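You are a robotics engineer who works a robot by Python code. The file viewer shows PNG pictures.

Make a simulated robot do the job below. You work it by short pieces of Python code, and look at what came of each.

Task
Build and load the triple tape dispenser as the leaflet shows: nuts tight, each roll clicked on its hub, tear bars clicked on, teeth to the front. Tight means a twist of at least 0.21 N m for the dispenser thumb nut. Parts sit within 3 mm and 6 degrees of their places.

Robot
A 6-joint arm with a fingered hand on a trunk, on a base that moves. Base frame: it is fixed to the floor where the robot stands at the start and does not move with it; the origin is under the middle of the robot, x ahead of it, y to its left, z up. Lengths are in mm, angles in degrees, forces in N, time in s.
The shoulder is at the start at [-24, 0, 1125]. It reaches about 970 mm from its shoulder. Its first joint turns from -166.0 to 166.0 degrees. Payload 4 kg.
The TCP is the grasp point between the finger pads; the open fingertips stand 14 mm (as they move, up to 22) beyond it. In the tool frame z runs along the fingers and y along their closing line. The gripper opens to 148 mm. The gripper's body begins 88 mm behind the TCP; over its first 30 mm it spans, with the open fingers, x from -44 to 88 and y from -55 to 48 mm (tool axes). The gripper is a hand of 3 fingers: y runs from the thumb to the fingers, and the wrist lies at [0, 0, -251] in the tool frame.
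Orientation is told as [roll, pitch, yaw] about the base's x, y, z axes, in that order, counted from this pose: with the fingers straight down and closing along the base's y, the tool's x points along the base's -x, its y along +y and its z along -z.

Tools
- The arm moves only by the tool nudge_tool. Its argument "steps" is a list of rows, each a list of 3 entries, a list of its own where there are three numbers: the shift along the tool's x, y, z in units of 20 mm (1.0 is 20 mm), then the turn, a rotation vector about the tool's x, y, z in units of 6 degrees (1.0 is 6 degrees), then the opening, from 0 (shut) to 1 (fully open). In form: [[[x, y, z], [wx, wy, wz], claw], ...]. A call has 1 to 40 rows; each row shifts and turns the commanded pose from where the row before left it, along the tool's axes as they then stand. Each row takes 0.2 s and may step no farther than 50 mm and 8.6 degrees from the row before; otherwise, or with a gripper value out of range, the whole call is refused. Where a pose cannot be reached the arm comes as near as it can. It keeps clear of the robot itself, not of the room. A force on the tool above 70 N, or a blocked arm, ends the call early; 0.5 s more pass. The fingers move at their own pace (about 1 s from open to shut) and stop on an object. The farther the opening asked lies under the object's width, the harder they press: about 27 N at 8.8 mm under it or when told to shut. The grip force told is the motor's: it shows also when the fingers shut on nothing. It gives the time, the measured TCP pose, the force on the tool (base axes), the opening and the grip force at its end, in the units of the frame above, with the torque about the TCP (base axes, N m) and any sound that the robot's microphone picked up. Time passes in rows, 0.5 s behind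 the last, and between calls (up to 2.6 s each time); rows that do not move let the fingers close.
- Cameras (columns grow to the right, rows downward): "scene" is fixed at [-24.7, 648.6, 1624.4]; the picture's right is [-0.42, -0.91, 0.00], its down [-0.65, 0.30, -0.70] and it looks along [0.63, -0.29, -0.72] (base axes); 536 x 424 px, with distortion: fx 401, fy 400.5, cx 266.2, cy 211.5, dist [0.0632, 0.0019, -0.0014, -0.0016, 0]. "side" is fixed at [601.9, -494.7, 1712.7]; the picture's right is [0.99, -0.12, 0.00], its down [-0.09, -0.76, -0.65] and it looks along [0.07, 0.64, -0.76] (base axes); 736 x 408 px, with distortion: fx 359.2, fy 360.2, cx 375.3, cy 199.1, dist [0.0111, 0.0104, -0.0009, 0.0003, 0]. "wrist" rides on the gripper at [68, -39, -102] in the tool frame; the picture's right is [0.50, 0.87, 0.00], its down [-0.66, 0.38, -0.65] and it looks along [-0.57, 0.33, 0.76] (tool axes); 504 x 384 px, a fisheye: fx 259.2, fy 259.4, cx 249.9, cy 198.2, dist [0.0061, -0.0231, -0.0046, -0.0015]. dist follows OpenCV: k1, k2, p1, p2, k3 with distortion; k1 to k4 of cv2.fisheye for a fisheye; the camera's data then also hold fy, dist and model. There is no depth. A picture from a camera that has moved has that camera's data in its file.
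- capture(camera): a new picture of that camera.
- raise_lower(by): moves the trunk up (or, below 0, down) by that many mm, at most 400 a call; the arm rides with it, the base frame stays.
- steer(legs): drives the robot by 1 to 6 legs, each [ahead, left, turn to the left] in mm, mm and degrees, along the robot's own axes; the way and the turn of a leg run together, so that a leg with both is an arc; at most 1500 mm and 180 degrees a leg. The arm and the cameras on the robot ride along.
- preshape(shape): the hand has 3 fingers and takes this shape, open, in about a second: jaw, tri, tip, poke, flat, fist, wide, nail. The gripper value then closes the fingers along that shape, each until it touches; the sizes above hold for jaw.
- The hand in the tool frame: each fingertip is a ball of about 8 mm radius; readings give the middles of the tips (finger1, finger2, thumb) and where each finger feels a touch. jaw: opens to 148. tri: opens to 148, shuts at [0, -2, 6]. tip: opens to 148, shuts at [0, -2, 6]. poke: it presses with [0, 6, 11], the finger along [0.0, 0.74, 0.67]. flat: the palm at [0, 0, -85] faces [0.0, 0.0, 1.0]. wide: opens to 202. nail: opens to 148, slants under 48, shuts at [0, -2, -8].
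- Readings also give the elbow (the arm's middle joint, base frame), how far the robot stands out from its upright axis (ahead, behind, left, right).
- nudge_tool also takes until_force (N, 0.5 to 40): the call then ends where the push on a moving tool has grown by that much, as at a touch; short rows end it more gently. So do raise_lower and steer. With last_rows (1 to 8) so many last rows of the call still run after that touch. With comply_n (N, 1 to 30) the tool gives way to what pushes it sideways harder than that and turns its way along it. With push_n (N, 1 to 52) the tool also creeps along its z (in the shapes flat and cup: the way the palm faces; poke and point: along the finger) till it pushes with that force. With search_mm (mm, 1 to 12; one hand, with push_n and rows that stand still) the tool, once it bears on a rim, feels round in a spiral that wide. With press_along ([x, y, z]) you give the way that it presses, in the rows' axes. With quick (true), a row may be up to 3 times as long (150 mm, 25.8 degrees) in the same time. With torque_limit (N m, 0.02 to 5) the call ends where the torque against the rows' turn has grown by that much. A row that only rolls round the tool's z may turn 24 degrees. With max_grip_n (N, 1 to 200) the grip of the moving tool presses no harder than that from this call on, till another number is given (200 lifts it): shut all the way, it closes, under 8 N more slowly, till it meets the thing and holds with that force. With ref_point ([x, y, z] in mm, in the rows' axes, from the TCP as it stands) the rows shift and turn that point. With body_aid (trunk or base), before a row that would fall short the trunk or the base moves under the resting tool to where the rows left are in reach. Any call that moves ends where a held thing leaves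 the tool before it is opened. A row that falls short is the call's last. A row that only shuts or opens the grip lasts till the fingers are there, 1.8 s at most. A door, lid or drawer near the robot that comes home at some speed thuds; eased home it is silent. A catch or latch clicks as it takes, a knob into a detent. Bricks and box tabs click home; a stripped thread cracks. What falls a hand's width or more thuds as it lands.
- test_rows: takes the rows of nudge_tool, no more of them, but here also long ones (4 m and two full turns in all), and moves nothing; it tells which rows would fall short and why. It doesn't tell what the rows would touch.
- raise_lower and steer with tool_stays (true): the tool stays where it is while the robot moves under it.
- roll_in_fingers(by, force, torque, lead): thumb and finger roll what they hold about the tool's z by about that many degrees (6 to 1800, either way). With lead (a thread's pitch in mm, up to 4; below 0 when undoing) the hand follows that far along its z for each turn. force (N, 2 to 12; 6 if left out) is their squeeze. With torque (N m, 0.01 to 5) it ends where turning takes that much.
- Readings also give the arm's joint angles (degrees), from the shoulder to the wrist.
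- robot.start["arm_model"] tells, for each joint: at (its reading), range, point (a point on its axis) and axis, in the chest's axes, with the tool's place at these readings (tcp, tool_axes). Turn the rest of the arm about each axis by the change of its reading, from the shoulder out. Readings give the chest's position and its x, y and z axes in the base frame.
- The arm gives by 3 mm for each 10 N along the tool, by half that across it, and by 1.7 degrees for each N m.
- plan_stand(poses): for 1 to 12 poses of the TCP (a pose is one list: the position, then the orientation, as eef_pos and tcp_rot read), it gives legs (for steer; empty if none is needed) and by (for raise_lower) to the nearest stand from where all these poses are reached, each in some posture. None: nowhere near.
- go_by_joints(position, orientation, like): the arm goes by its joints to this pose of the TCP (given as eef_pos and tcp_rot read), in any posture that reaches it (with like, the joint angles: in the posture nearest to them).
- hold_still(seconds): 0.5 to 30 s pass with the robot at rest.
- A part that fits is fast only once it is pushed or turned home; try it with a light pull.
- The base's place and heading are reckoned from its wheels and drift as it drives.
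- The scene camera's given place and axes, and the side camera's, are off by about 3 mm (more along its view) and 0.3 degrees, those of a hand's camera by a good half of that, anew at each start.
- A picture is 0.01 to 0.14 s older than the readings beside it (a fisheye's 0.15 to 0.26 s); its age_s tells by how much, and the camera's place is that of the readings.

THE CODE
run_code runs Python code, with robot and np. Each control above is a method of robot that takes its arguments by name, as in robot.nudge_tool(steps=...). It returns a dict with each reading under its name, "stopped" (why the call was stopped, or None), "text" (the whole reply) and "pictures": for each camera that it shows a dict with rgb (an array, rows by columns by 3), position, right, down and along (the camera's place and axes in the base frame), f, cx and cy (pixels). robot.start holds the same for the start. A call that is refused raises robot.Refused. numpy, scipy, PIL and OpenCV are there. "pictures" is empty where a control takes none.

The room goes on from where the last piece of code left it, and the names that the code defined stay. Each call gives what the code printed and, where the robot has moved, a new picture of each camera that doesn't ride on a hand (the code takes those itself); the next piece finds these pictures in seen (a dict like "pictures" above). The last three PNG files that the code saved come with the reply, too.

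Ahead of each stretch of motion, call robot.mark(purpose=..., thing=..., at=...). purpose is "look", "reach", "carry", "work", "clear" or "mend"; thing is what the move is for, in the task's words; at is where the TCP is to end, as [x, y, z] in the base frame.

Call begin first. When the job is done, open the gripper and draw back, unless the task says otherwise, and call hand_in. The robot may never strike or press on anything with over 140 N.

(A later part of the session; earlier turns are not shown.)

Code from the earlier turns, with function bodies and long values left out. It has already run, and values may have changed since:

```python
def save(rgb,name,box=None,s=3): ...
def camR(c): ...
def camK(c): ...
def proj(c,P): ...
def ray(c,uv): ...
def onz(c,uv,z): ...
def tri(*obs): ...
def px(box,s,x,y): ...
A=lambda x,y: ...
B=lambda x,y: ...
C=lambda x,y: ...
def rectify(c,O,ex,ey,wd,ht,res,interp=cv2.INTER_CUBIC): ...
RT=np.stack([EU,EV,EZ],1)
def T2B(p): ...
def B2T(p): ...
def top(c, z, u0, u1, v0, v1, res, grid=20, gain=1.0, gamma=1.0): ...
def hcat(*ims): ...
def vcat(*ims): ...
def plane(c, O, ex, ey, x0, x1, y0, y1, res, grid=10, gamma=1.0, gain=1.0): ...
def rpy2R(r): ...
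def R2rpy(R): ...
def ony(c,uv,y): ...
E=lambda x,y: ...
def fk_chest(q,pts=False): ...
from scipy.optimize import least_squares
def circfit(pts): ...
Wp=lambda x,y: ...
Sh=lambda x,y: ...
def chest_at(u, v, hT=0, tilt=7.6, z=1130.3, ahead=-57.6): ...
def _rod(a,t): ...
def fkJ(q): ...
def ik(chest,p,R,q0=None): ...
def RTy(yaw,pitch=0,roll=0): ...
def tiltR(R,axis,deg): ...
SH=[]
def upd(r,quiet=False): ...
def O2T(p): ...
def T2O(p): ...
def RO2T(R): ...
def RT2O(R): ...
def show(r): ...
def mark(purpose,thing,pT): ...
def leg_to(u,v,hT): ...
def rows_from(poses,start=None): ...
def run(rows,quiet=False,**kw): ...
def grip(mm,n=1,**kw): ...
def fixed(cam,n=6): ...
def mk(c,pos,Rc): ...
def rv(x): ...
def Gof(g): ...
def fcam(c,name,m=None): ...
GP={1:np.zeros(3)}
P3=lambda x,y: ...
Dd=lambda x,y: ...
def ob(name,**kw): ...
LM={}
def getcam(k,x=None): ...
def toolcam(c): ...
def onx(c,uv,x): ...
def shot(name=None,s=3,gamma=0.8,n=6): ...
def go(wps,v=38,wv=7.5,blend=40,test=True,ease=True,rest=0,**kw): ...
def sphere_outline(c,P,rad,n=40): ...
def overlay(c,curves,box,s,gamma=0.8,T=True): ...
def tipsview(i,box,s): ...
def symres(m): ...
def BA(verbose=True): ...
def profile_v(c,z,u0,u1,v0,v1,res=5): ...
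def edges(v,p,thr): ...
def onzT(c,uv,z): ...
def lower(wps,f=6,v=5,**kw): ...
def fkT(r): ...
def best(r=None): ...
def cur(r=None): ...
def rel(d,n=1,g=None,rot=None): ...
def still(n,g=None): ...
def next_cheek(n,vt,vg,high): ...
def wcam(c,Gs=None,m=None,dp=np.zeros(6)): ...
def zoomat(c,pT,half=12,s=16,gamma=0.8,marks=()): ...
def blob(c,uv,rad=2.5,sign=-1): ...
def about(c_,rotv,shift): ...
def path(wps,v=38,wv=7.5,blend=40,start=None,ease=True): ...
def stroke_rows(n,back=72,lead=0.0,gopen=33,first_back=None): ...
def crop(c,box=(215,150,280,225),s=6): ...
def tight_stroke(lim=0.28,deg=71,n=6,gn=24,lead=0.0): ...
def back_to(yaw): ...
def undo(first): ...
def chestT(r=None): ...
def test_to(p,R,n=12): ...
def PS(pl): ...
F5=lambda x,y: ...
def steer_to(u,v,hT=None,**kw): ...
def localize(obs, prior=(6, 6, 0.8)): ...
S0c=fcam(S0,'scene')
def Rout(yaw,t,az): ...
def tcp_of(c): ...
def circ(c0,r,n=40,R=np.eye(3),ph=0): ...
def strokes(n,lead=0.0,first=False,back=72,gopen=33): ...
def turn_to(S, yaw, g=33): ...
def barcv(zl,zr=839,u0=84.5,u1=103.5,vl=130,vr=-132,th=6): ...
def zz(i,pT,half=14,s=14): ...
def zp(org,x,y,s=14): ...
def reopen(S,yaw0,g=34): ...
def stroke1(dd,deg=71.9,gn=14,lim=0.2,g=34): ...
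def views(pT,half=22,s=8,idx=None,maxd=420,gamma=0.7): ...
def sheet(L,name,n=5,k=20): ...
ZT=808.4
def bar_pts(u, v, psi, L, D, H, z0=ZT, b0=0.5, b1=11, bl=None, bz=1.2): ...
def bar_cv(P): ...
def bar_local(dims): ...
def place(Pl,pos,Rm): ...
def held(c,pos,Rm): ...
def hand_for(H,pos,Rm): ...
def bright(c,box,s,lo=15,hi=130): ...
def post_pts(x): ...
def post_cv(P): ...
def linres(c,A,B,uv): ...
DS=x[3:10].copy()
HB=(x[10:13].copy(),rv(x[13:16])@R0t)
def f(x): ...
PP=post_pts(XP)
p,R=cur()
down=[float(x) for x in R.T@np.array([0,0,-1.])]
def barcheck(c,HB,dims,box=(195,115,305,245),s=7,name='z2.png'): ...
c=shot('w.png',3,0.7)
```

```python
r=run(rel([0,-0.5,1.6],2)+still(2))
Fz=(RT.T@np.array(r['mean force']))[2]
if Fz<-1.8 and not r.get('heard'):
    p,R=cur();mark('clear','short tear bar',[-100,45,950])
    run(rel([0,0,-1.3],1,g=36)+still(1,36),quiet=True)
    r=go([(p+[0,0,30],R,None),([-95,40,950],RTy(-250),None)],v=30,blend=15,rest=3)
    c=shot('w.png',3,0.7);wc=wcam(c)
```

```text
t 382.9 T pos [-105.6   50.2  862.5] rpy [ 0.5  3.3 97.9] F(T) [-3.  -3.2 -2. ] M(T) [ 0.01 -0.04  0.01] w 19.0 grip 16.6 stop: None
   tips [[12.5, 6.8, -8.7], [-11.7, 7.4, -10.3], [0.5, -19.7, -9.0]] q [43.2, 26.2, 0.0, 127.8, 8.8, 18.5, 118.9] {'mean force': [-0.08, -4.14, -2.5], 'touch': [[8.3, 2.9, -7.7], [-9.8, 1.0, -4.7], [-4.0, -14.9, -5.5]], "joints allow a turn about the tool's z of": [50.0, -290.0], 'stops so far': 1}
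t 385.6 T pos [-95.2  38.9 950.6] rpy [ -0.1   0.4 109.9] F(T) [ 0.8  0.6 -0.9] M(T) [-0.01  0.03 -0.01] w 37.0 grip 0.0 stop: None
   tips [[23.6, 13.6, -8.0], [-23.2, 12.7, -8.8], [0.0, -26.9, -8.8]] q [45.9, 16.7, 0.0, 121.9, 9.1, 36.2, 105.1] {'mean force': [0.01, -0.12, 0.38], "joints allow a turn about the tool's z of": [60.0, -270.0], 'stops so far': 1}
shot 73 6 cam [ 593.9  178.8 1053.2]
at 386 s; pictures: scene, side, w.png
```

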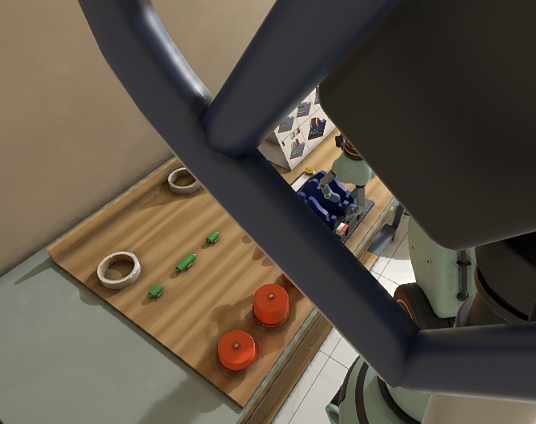

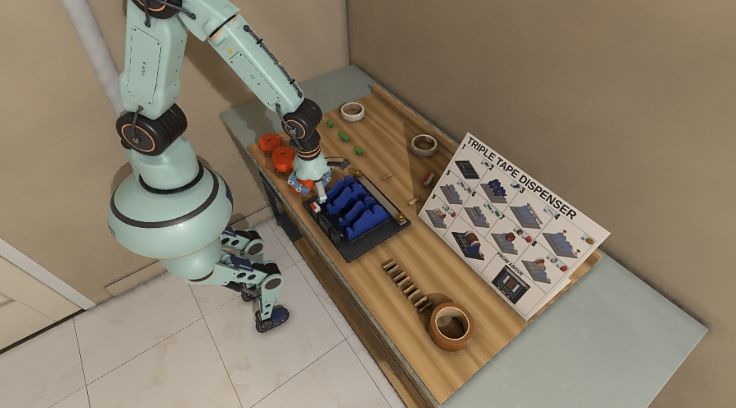

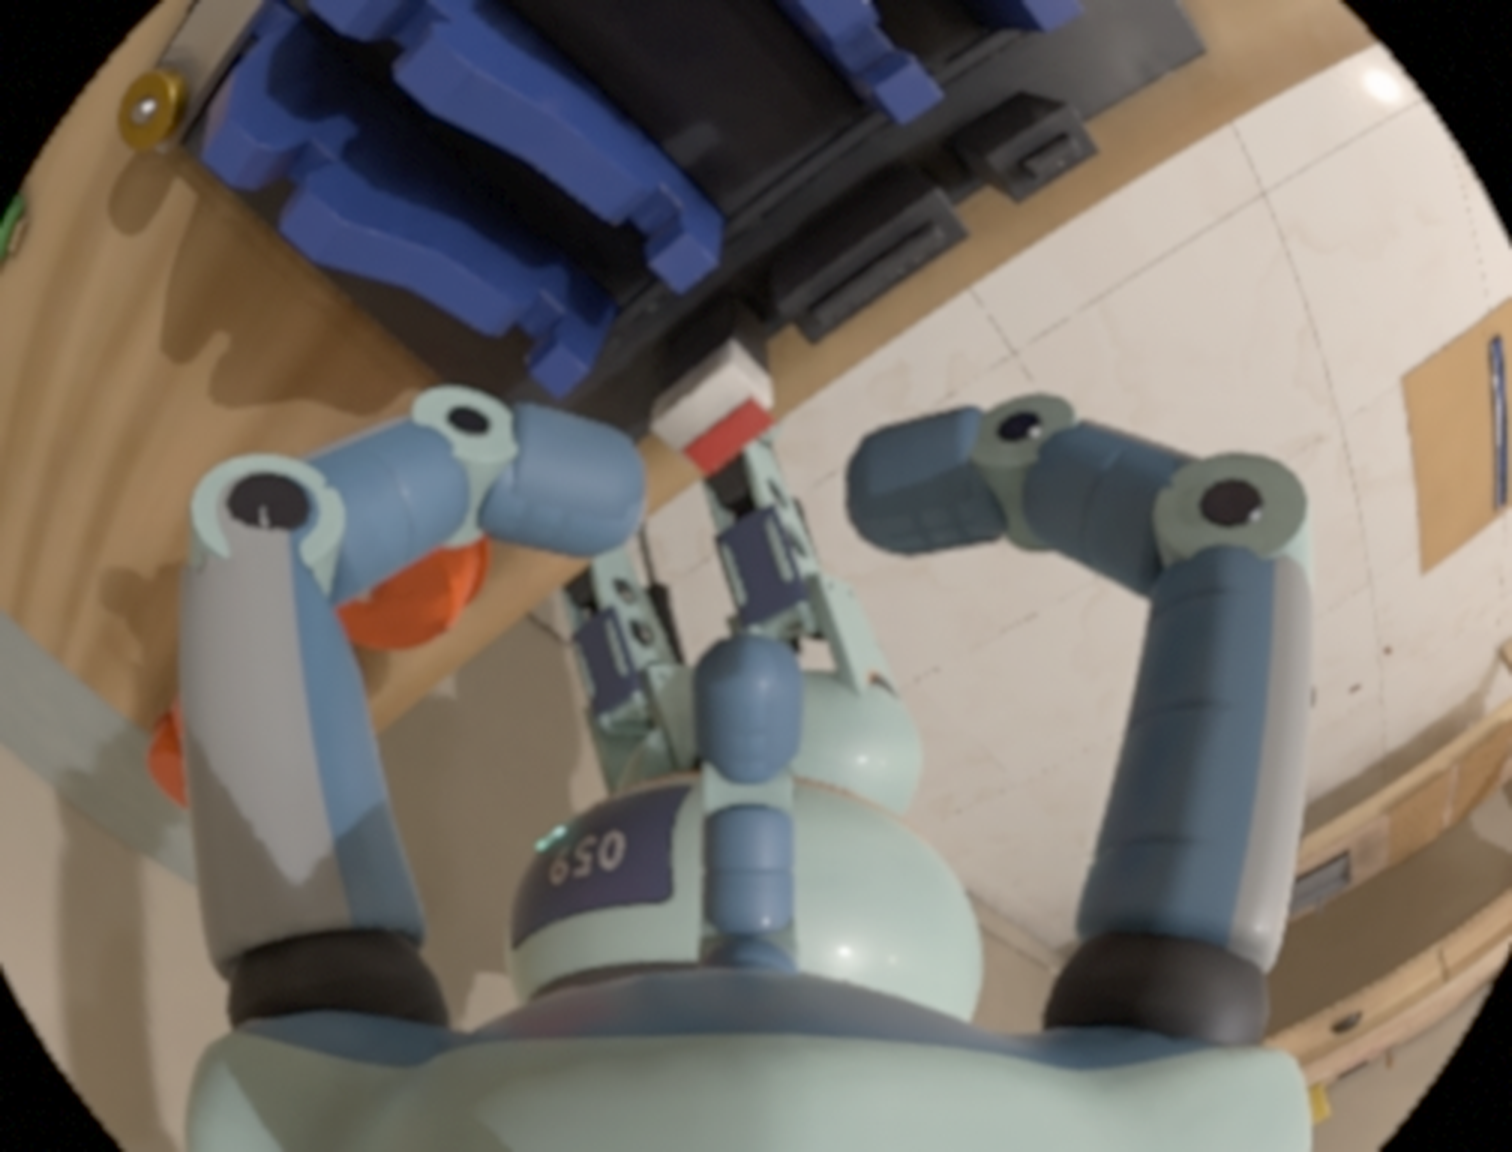

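```python
hcat(*[top(wcam(SH[i]),825,235,325,-125,5,5,10,gamma=0.7) for i in (62,46)]).save('z2.png')
hcat(*[top(wcam(SH[i]),825,235,325,-125,5,5,10,gamma=0.7) for i in (40,27)]).save('z3.png')
```

```text
at 386 s; pictures: z2.png, z3.png
```

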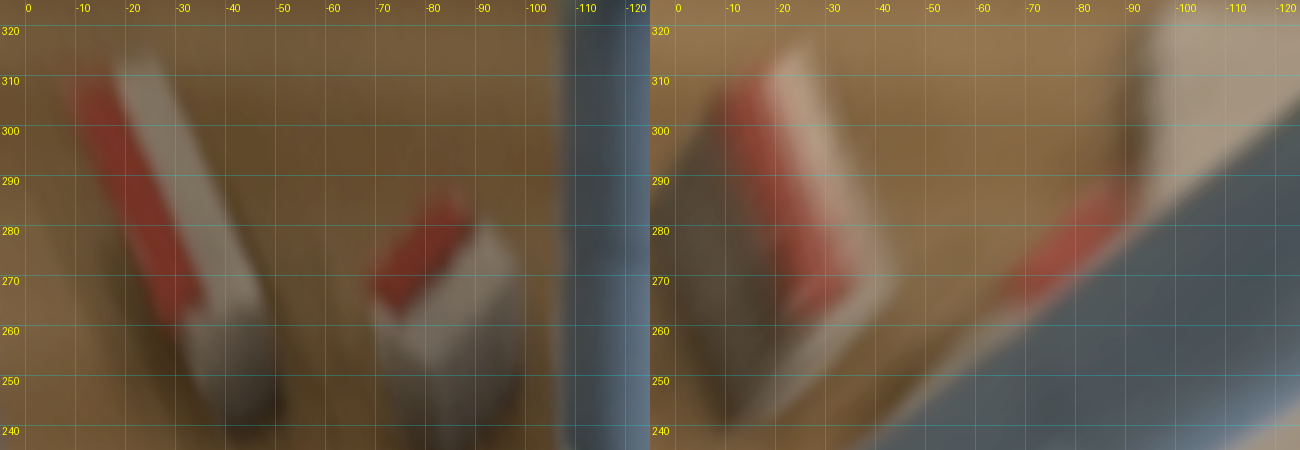

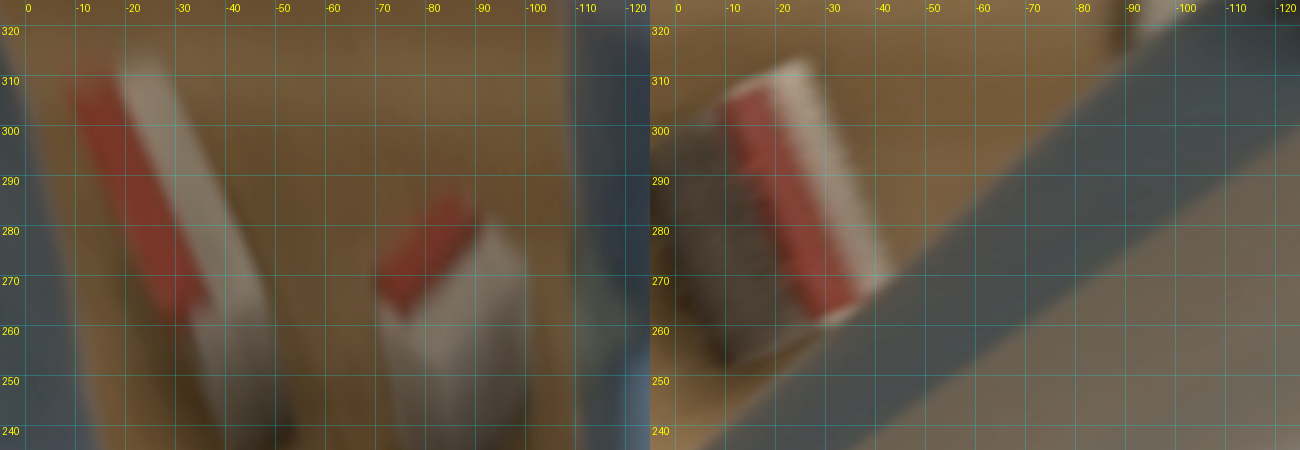

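```python
leaf=[np.concatenate([np.linspace(a,b,20) for a,b in (([159,-123,808.4],[312,-123,1074]),([312,-123,1074],[312,-542,1074]))]),np.linspace([159,-123,808.4],[159,-542,808.4],30),np.linspace([159,-123,808.4],[400,-123,808.4],30)]
vcat(hcat(overlay(wcam(SH[46]),leaf,(120,230,360,384),3,0.7),overlay(wcam(SH[63]),leaf,(250,180,490,334),3,0.7)),hcat(overlay(wcam(SH[55]),leaf,(330,200,504,354),3,0.7),overlay(wcam(SH[65]),leaf,(250,200,490,354),3,0.7))).save('z2.png')
hcat(overlay(S0c,leaf,(170,60,380,220),4,0.8),overlay(fixed('side'),leaf,(390,110,560,270),4,0.8)).save('z3.png')
```

```text
at 386 s; pictures: z2.png, z3.png
```

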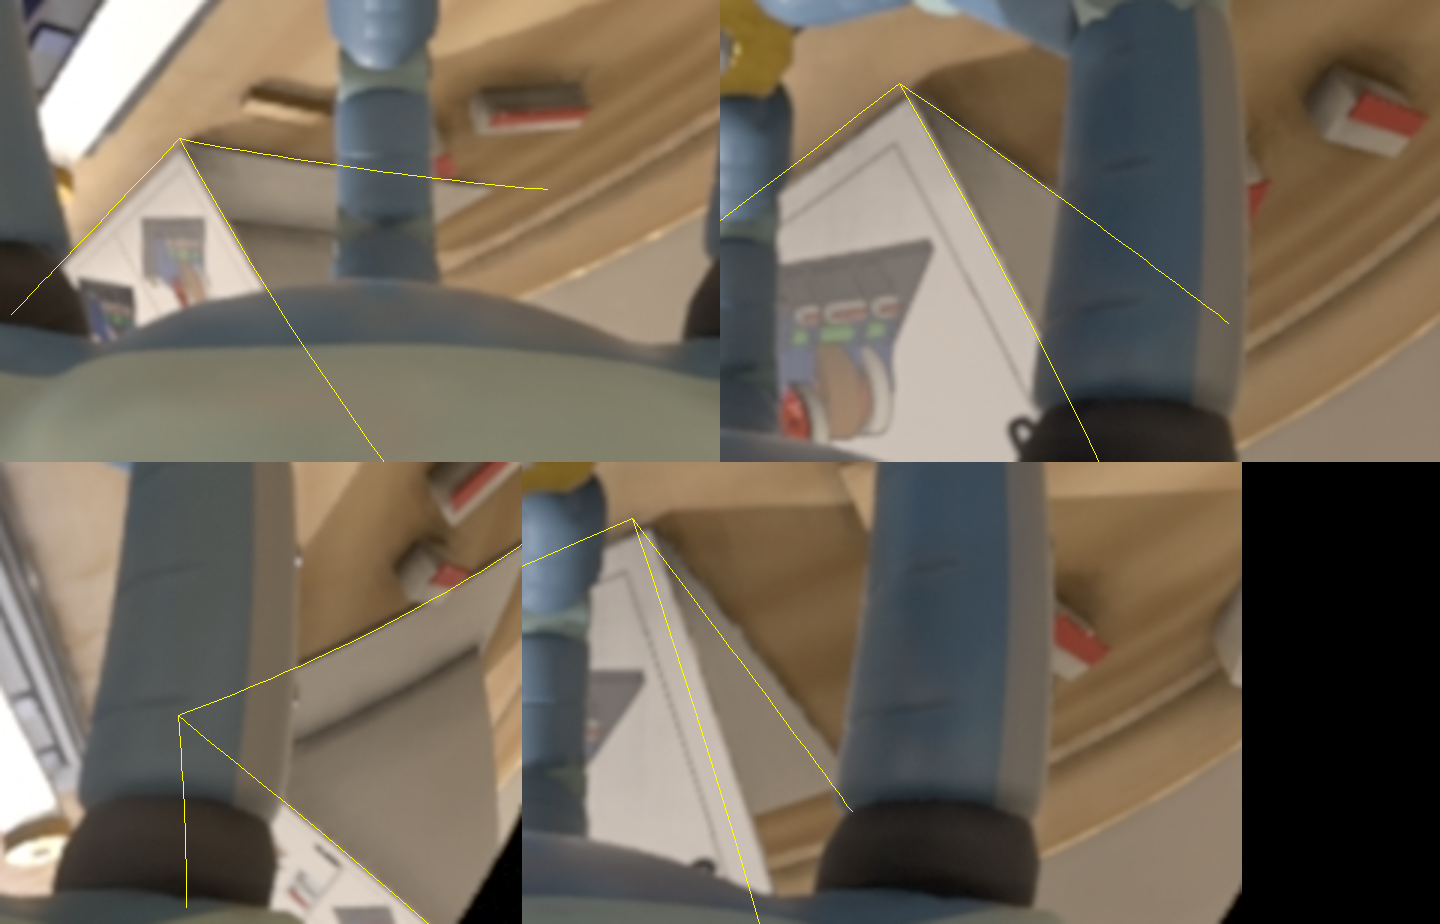

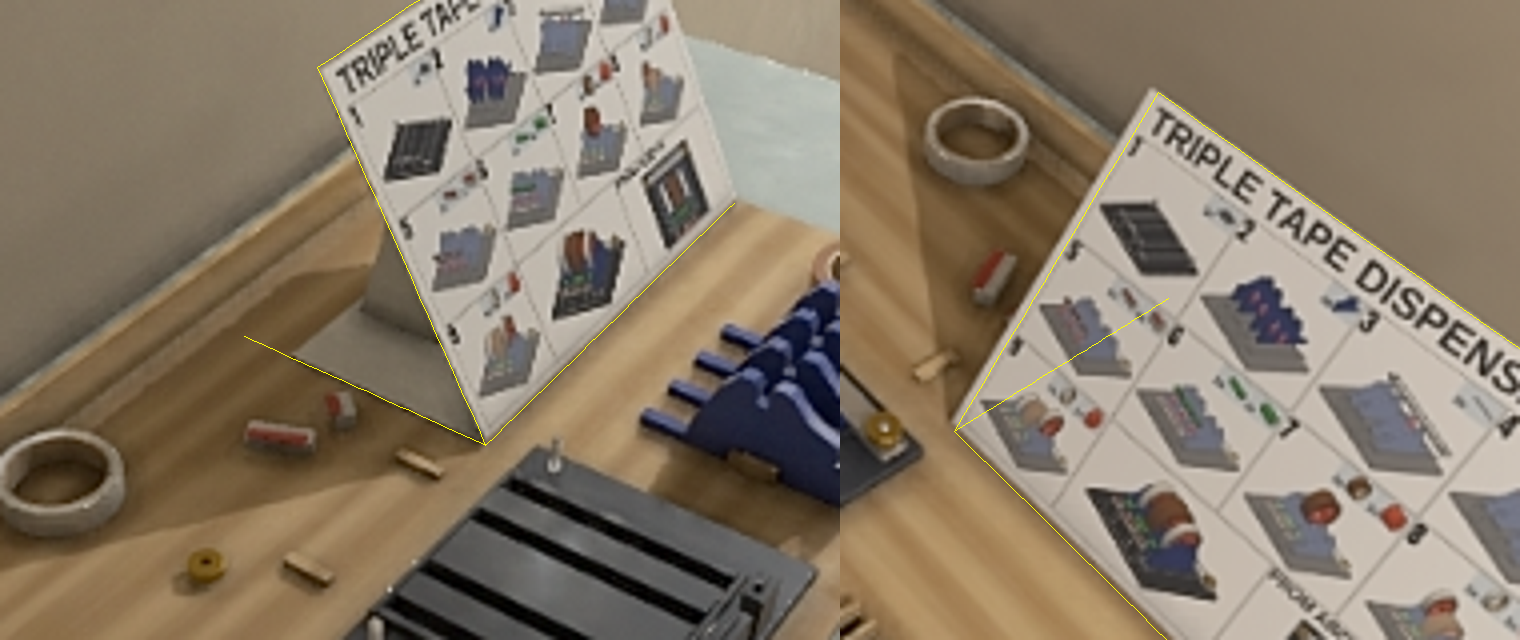

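```python
sd=fixed('side');p,R=cur()
cv=[circ(p+R@np.array([0,0,-zz_]),rr,40,R) for zz_,rr in ((100,50),(136,45),(170,35),(200,35),(251,45))]
sc=fixed('scene')
hcat(overlay(sd,[],(255,70,365,215),6,0.8),overlay(sd,cv,(255,70,365,215),6,0.8)).save('z2.png')
print(robot.start['arm_model'])
```

```text
{'at': [-6.9, 9.47, 0.0, 99.78, -1.02, 63.19, -82.69], 'range': [[-164.0, 164.0], [-84.0, 118.0], [0.0, 0.0], [2.0, 147.0], [-164.0, 164.0], [-115.0, 115.0], [-172.0, 172.0]], 'point': [[30.0, 0.0, -167.5], [30.0, 0.0, 0.0], [48.4, 2.2, 110.8], [128.4, 11.9, 363.0], [244.5, 26.0, 362.5], [464.8, 52.6, 285.0], [474.0, 52.6, 215.6]], 'axis': [[0.0, 0.0, -1.0], [-0.1201, 0.9928, 0.0], [0.0, 0.0, 0.0], [-0.1201, 0.9928, 0.0], [0.9372, 0.1134, -0.3297], [-0.1259, 0.9919, -0.0168], [0.1325, 0.0, -0.9912]], 'slides': [False, False, False, False, False, False, False], 'tcp': [498.0, 52.6, 36.5], 'tool_axes': [[-0.9912, 0.0001, -0.1325], [0.0001, 1.0, 0.0], [0.1325, 0.0, -0.9912]]}
at 386 s; pictures: z2.png
```

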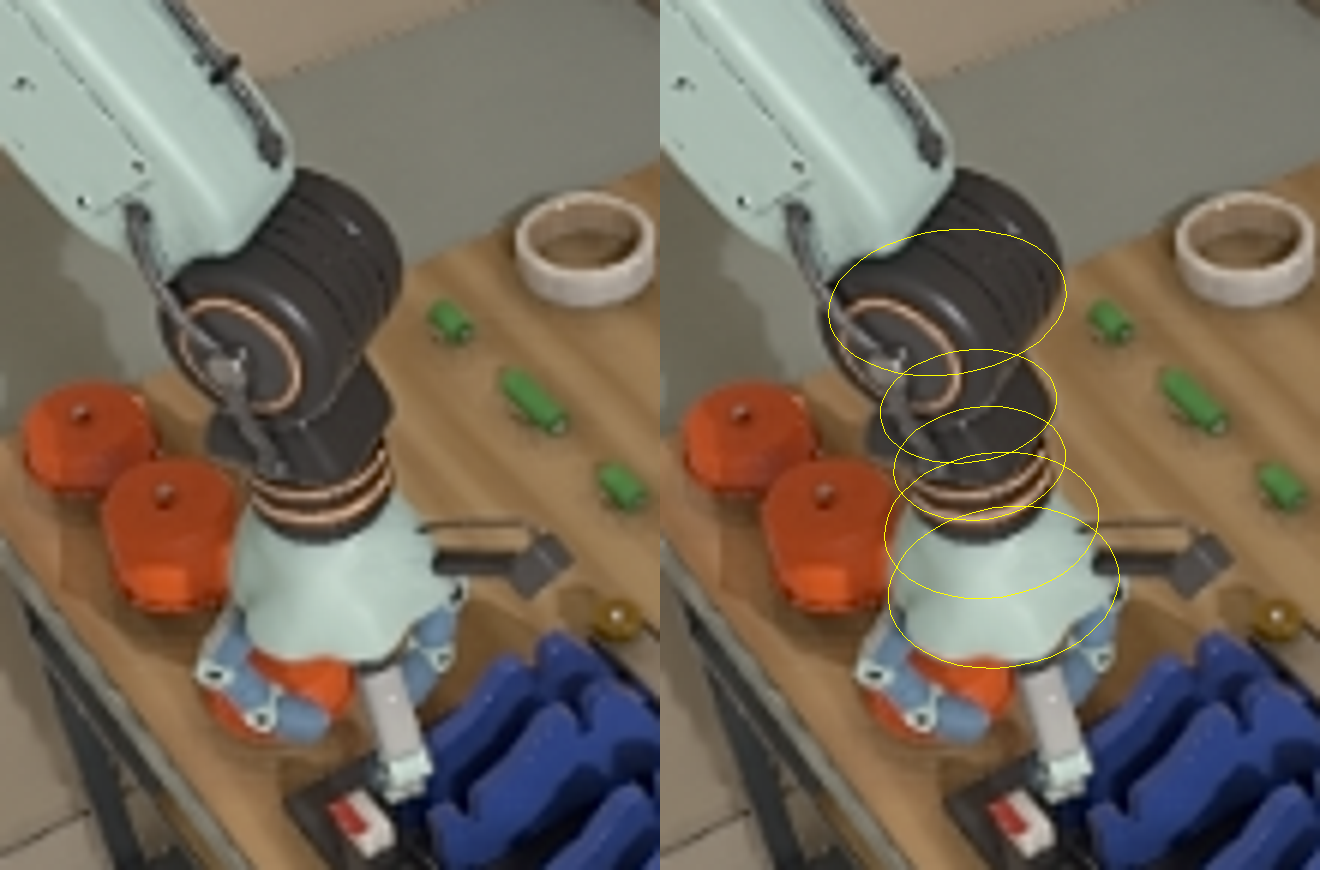

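```python
mark('reach','long tear bar',[-95,-150,950])
r=steer_to(-354,150)
c=shot('w.png',3,0.7);wc=wcam(c)
```

```text
leg [   3.8 -189.5    0. ]
t 388.0 T pos [ -98.  -150.1  950.1] rpy [ -0.1   0.4 109.9] F(T) [-0.5 -0.3 -0.2] M(T) [-0.01  0.04  0.01] w 37.0 grip 0.1 stop: None
   tips [[23.6, 13.6, -8.0], [-23.2, 12.7, -8.8], [0.0, -26.9, -8.8]] q [45.9, 16.7, 0.0, 121.9, 9.1, 36.2, 105.1] {'stops so far': 1}
base T [-356.7   147.88    0.  ] [237.7, 157.7, 27.8]
shot 74 6 cam [ 686.7   12.8 1053.4]
at 388 s; pictures: scene, side, w.png
```

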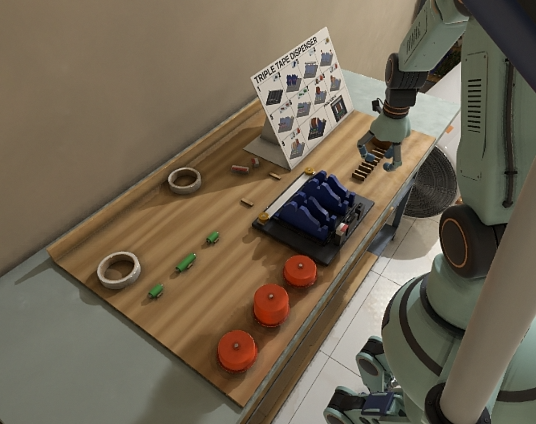

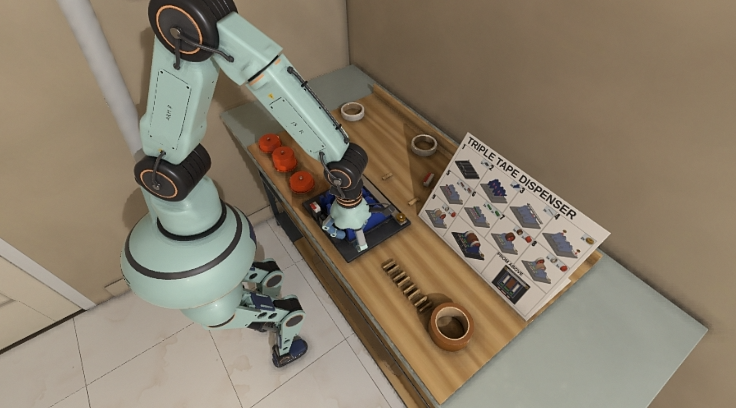

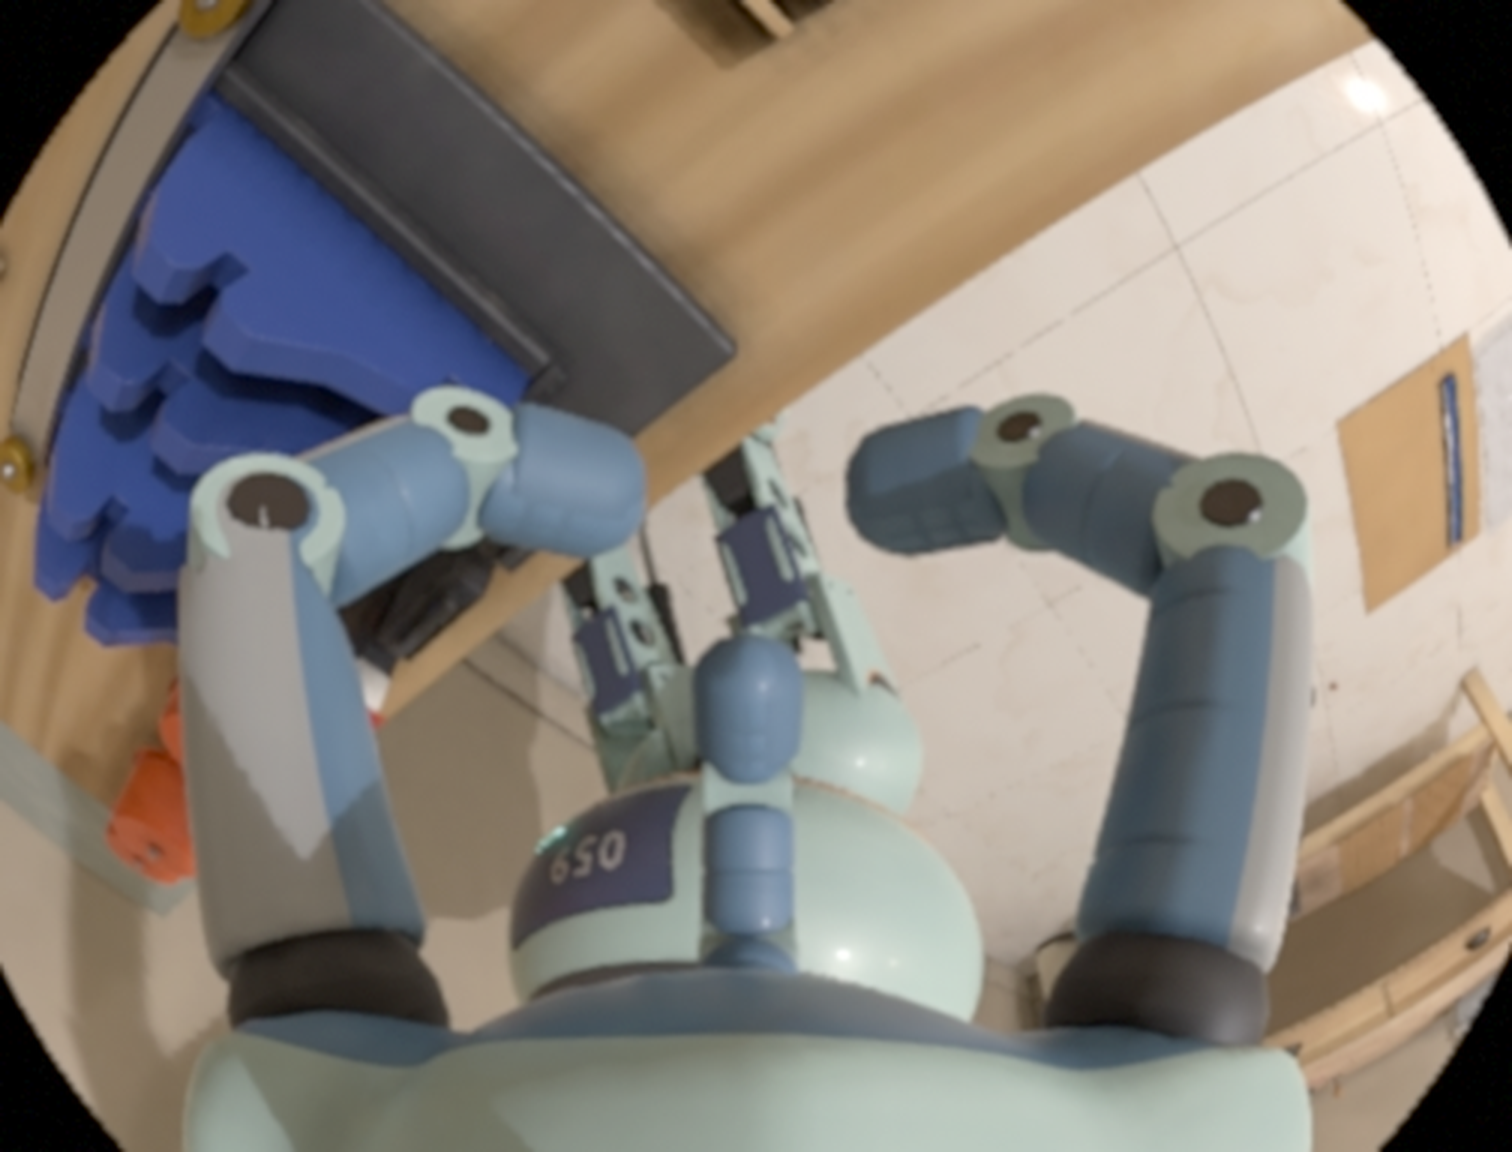

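```python
print(LM)
w73=wcam(SH[73]);crn=onzT(w73,P3(1205,50),819);print('corner from 73',crn, 'now',onzT(wc,P3(737,351),819))
print('studs now',onzT(wc,P3(9,469),852.3),onzT(wc,P3(207,3),852.3),'73:',onzT(w73,P3(146,108),852.3))
overlay(bright(wc,0,0,10,200),post_cv(PP)+[[crn],[[95.2,114.8,852.3]],[[93.2,-114.6,852.3]]],(0,0,260,260),4,0.7).save('z2.png')
```

```text
{'baseFL': array([453.59, 266.14, 820.17]), 'baseFR': array([585.22,  32.67, 816.75]), 'hole1': array([528.69, 397.71, 816.04]), 'hole2': array([399.26, 588.05, 815.92]), 'leafBL': array([816.01, 177.29, 812.82]), 'leafTL': array([ 945.78,  251.18, 1073.49]), 'nut1': array([776.07, 422.84, 818.16]), 'nut2': array([751.54, 742.86, 816.67]), 'pinL': array([334.88, 551.32, 858.91]), 'pinM': array([393.96, 447.09, 882.98]), 'pinR': array([453.59, 342.34, 859.04]), 'studLt': array([642.14, 350.15, 852.89]), 'studRt': array([755.12, 151.77, 851.26]), 'tail1': array([788.87,  49.96, 818.69]), 'tail3': array([833.83, -28.84, 817.65]), 'tail4': array([855.25, -67.18, 818.86]), 'baseRR': array([787.7 , 147.57, 816.76]), 'leafBR': array([1022.52, -187.89,  815.03]), 'nose1p': array([629.73, -34.45, 860.02]), 'tail1p': array([788.67,  54.68, 817.95]), 'tail4m': array([858.11, -71.7 , 819.19]), 'tail4p': array([853.47, -62.87, 818.89])}
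corner from 73 [-112.35 -132.21  819.  ] now [-111.65 -134.32  819.  ]
studs now [ 94.14 111.15 852.3 ] [  92.52 -114.1   852.3 ] 73: [ 93.26 113.86 852.3 ]
at 388 s; pictures: z2.png
```

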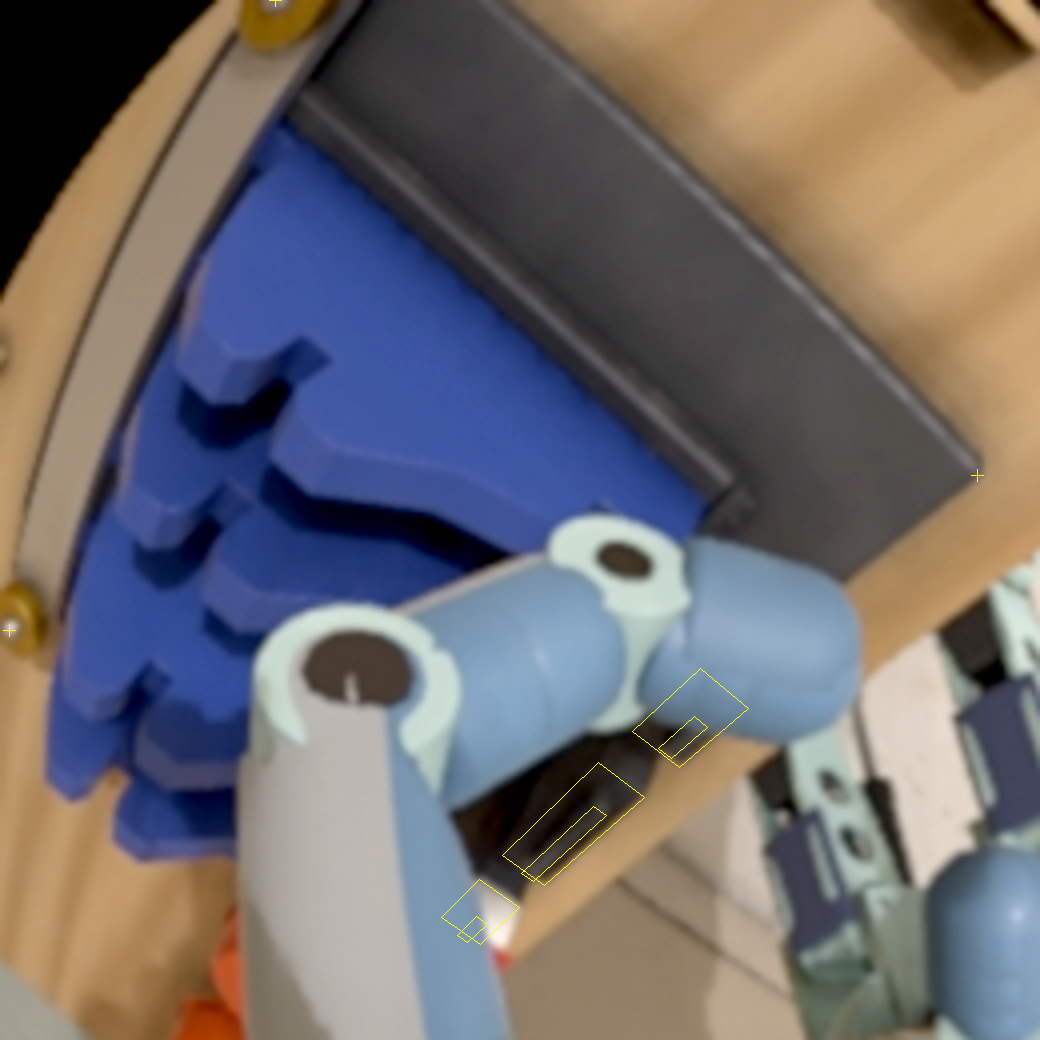

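```python
localize([(74,crn,P3(737,351)),(74,np.array([94.5,114.4,852.3]),P3(9,469)),(74,np.array([93.2,-114.6,852.3]),P3(207,3))],prior=(4,4,0.4))
lb=np.array([288,-28.5,0]);psi=112;yaw=psi+270-360
Rg=RTy(yaw);tg=lb-Rg@np.array([0,-6,0]);tg[2]=809.6;print(tg)
mark('reach','long tear bar',tg)
r=go([([10,-90,948],RTy(-160),None),([130,-35,935],RTy(-65),None),([250,-22,895],RTy(10),None),(tg+[0,0,45],Rg,None),(tg+[0,0,33],Rg,None)],v=36,wv=8.4,blend=25,rest=3)
c=shot('w.png',3,0.7);wc=wcam(c)
```

```text
G [-4.3  -0.68 -0.39] change [-0.59  1.04 -0.28] res [-0.3  0.3 -0.1  1.2  0.1 -1.6]
[285.75 -22.94 809.6 ]
t 395.6 T pos [284.  -23.9 842.1] rpy [ 0.4  0.2 21.7] F(T) [-0.1  0.8 -0.2] M(T) [0.01 0.   0.02] w 37.0 grip 0.0 stop: None
   tips [[23.6, 13.6, -8.0], [-23.2, 12.7, -8.8], [0.0, -26.9, -8.8]] q [12.6, 62.2, 0.0, 48.1, 2.0, 62.7, -127.4] {'mean force': [0.13, -0.06, -0.22], "joints allow a turn about the tool's z of": [300.0, -40.0], 'stops so far': 1}
shot 75 6 cam [868.  250.5 945. ]
at 396 s; pictures: scene, side, w.png
```

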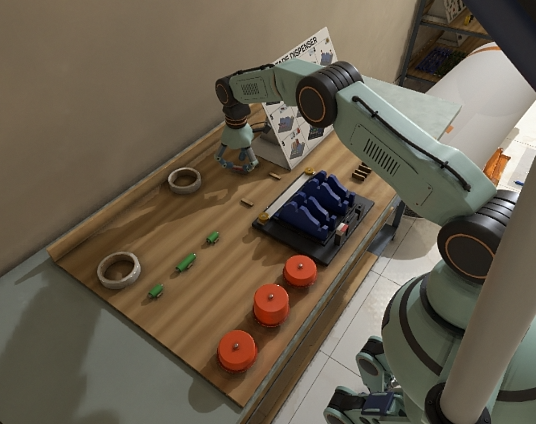

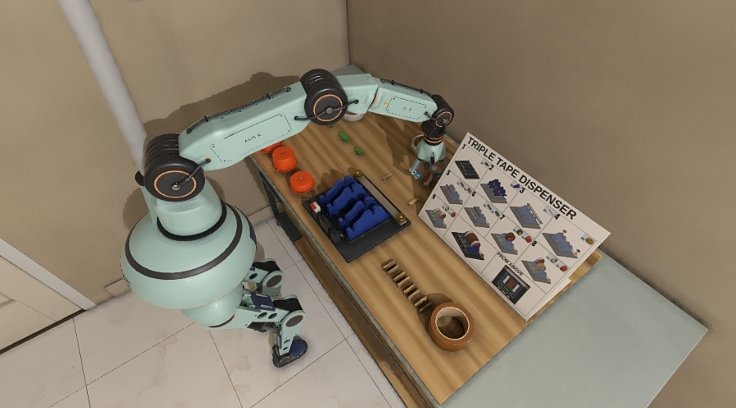

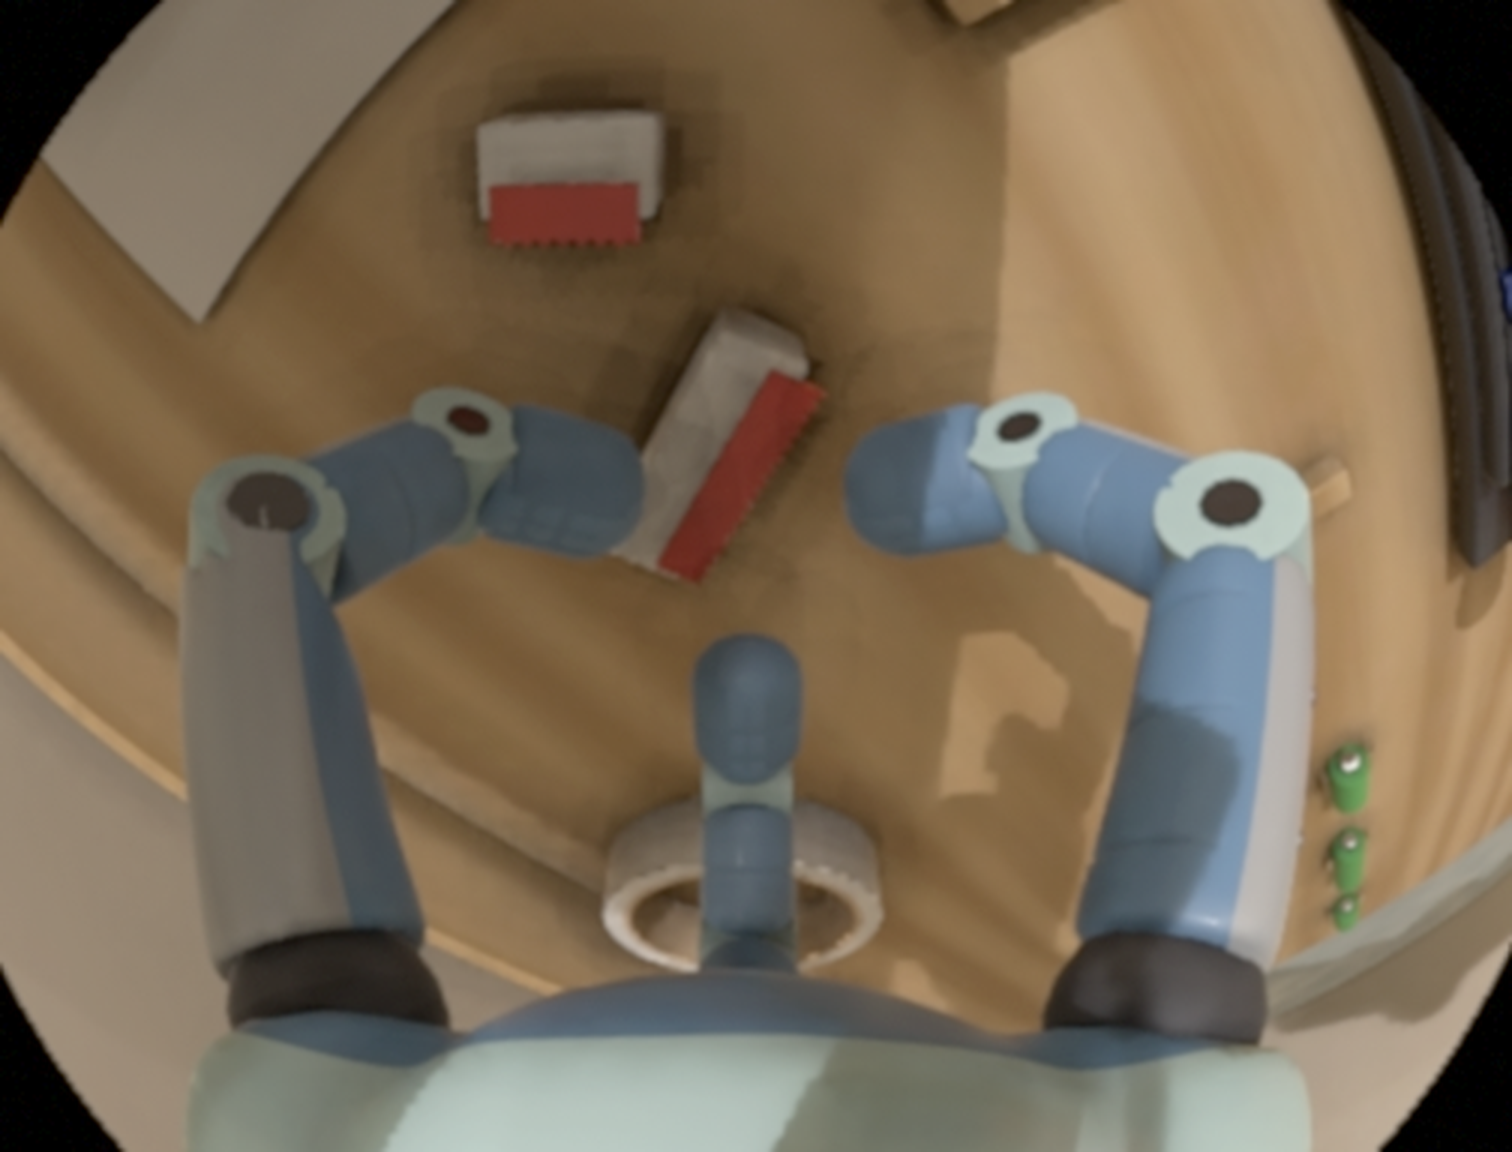

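```python
DL=DS.copy();DL[0]+=24;DL[5]+=24
def fitflat(wc,pts,dims,x0):
    Pl=bar_local(dims)
    def f(x):
        Pa=place(Pl,[x[0],x[1],ZT],rv(np.array([0,0,x[2]])));return np.concatenate([proj(wc,T2B(Pa[k]))-P3(a,b) for k,a,b in pts])
    s=least_squares(f,x0,loss='soft_l1');print(s.x.round(1),s.fun.round(1));x=s.x
    return x,place(Pl,[x[0],x[1],ZT],rv(np.array([0,0,x[2]])))
xl,Pl_=fitflat(wc,[('BL0',727,310),('FL0',800,340),('FL1',810,365),('bBL',773,371),('bFL',826,391),('bFR',697,583),('bBR',659,567),('BR1',612,548)],DL,[288,-28,112])
xs,Ps_=fitflat(wc,[('BL1',662,113),('BR1',477,126),('FL1',658,218),('FR1',481,220),('bBL',638,183),('bFL',641,241),('bFR',490,245),('bBR',490,186)],DS,[270,-83,46])
overlay(wc,bar_cv(Pl_)+bar_cv(Ps_),(140,20,300,210),6,0.7).save('z2.png')
```

```text
[288.5 -31.8 113.7] [ 0.8 -2.1  0.5 -0.4 -1.   2.5  0.2 -1.  -0.7  0.5  1.3  0.3 -0.8 -0.1 -0.   0.6]
[269.4 -87.   47.9] [-3.   3.2  1.   0.9 -2.4 -0.9  1.2 -0.6  1.2 -0.3 -0.1  0.2  0.5 -0.5 -0.7 -0.1]
at 396 s; pictures: z2.png
```

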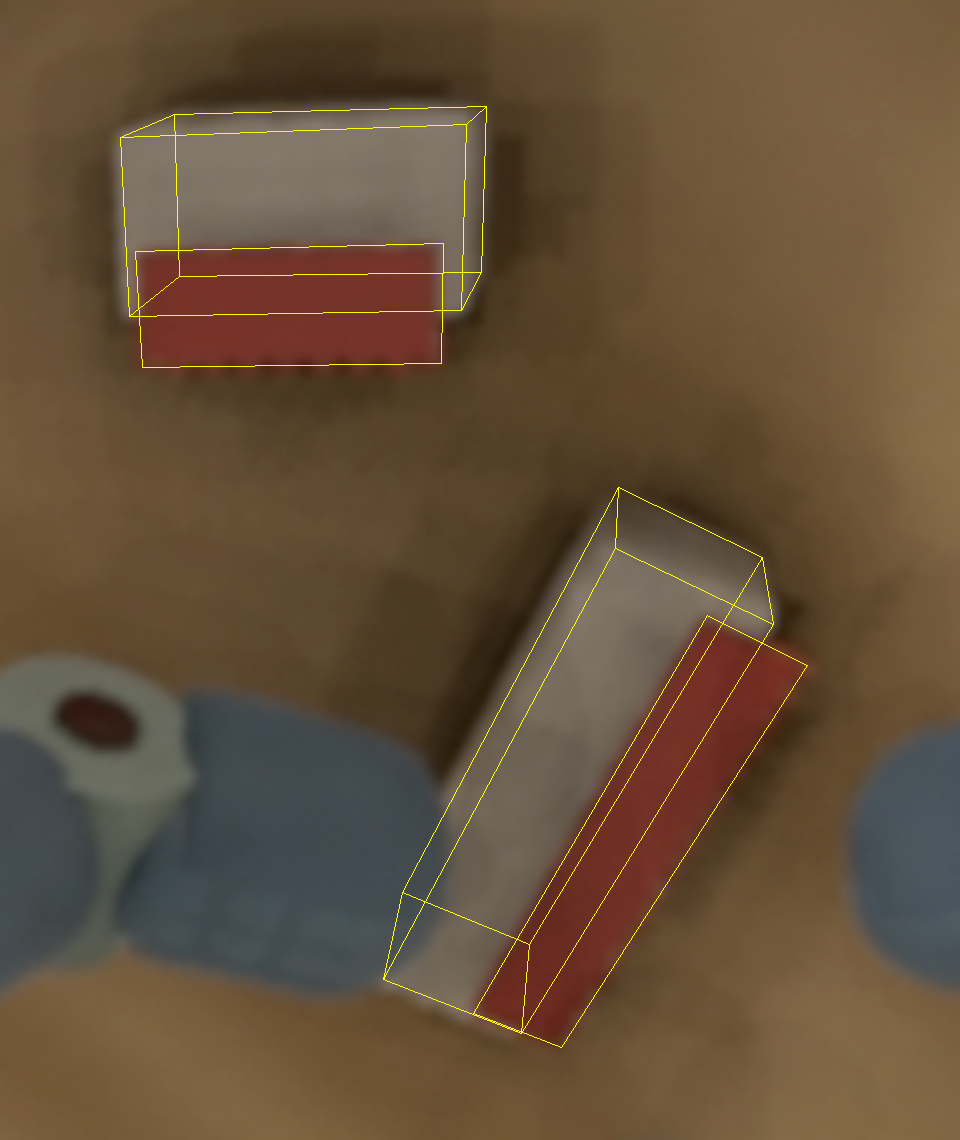

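```python
Rg=RTy(xl[2]-90);tg=np.r_[xl[:2],0]-Rg@np.array([0,-8,0]);tg[2]=809.8;print(tg)
mark('reach','long tear bar',tg)
r=go([(tg+[0,0,20],Rg,44),(tg+[0,0,6],Rg,None)],v=12,blend=4,rest=1)
r=lower([(tg,Rg,None)],f=2.5,v=4)
r=run(still(3,g=0),max_grip_n=7)
c=shot('w.png',3,0.7);wc=wcam(c)
```

```text
[285.3  -24.48 809.8 ]
t 396.8 T pos [286.4 -24.3 816.5] rpy [-0.1  0.3 24. ] F(T) [ 0.3 -0.7 -0.1] M(T) [-0.04 -0.03  0.04] w 42.0 grip 0.0 stop: None
   tips [[25.8, 15.1, -7.7], [-25.6, 15.6, -7.4], [0.4, -29.6, -8.0]] q [12.4, 65.1, 0.0, 46.5, 1.6, 61.0, -129.3] {"joints allow a turn about the tool's z of": [300.0, -40.0], 'stops so far': 1}
t 397.7 T pos [284.9 -24.  809. ] rpy [-0.  -0.3 23.5] F(T) [ 0.6 -0.2 -0.7] M(T) [0.   0.01 0.02] w 42.0 grip 0.1 stop: None
   tips [[25.8, 15.1, -7.7], [-25.6, 15.6, -7.4], [0.4, -29.6, -8.0]] q [12.5, 65.1, 0.0, 47.8, 2.1, 59.4, -129.3] {"joints allow a turn about the tool's z of": [300.0, -40.0], 'stops so far': 1}
t 399.4 T pos [284.8 -23.9 809.1] rpy [-0.  -0.3 23.5] F(T) [-0.6 -0.4 -0.7] M(T) [0.02 0.01 0.  ] w 19.2 grip 6.9 stop: None
   tips [[11.9, 8.1, -8.6], [-11.6, 8.5, -9.3], [0.1, -20.7, -7.5]] q [12.5, 65.1, 0.0, 47.8, 2.1, 59.4, -129.3] {'mean force': [0.16, 0.05, 0.18], 'touch': [[10.4, 1.4, -5.9], [-9.4, 2.1, -6.5], [0.3, -14.5, -7.6]], "joints allow a turn about the tool's z of": [300.0, -40.0], 'stops so far': 1}
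shot 76 6 cam [869.6 248.5 911.2]
at 399 s; pictures: scene, side, w.png
```

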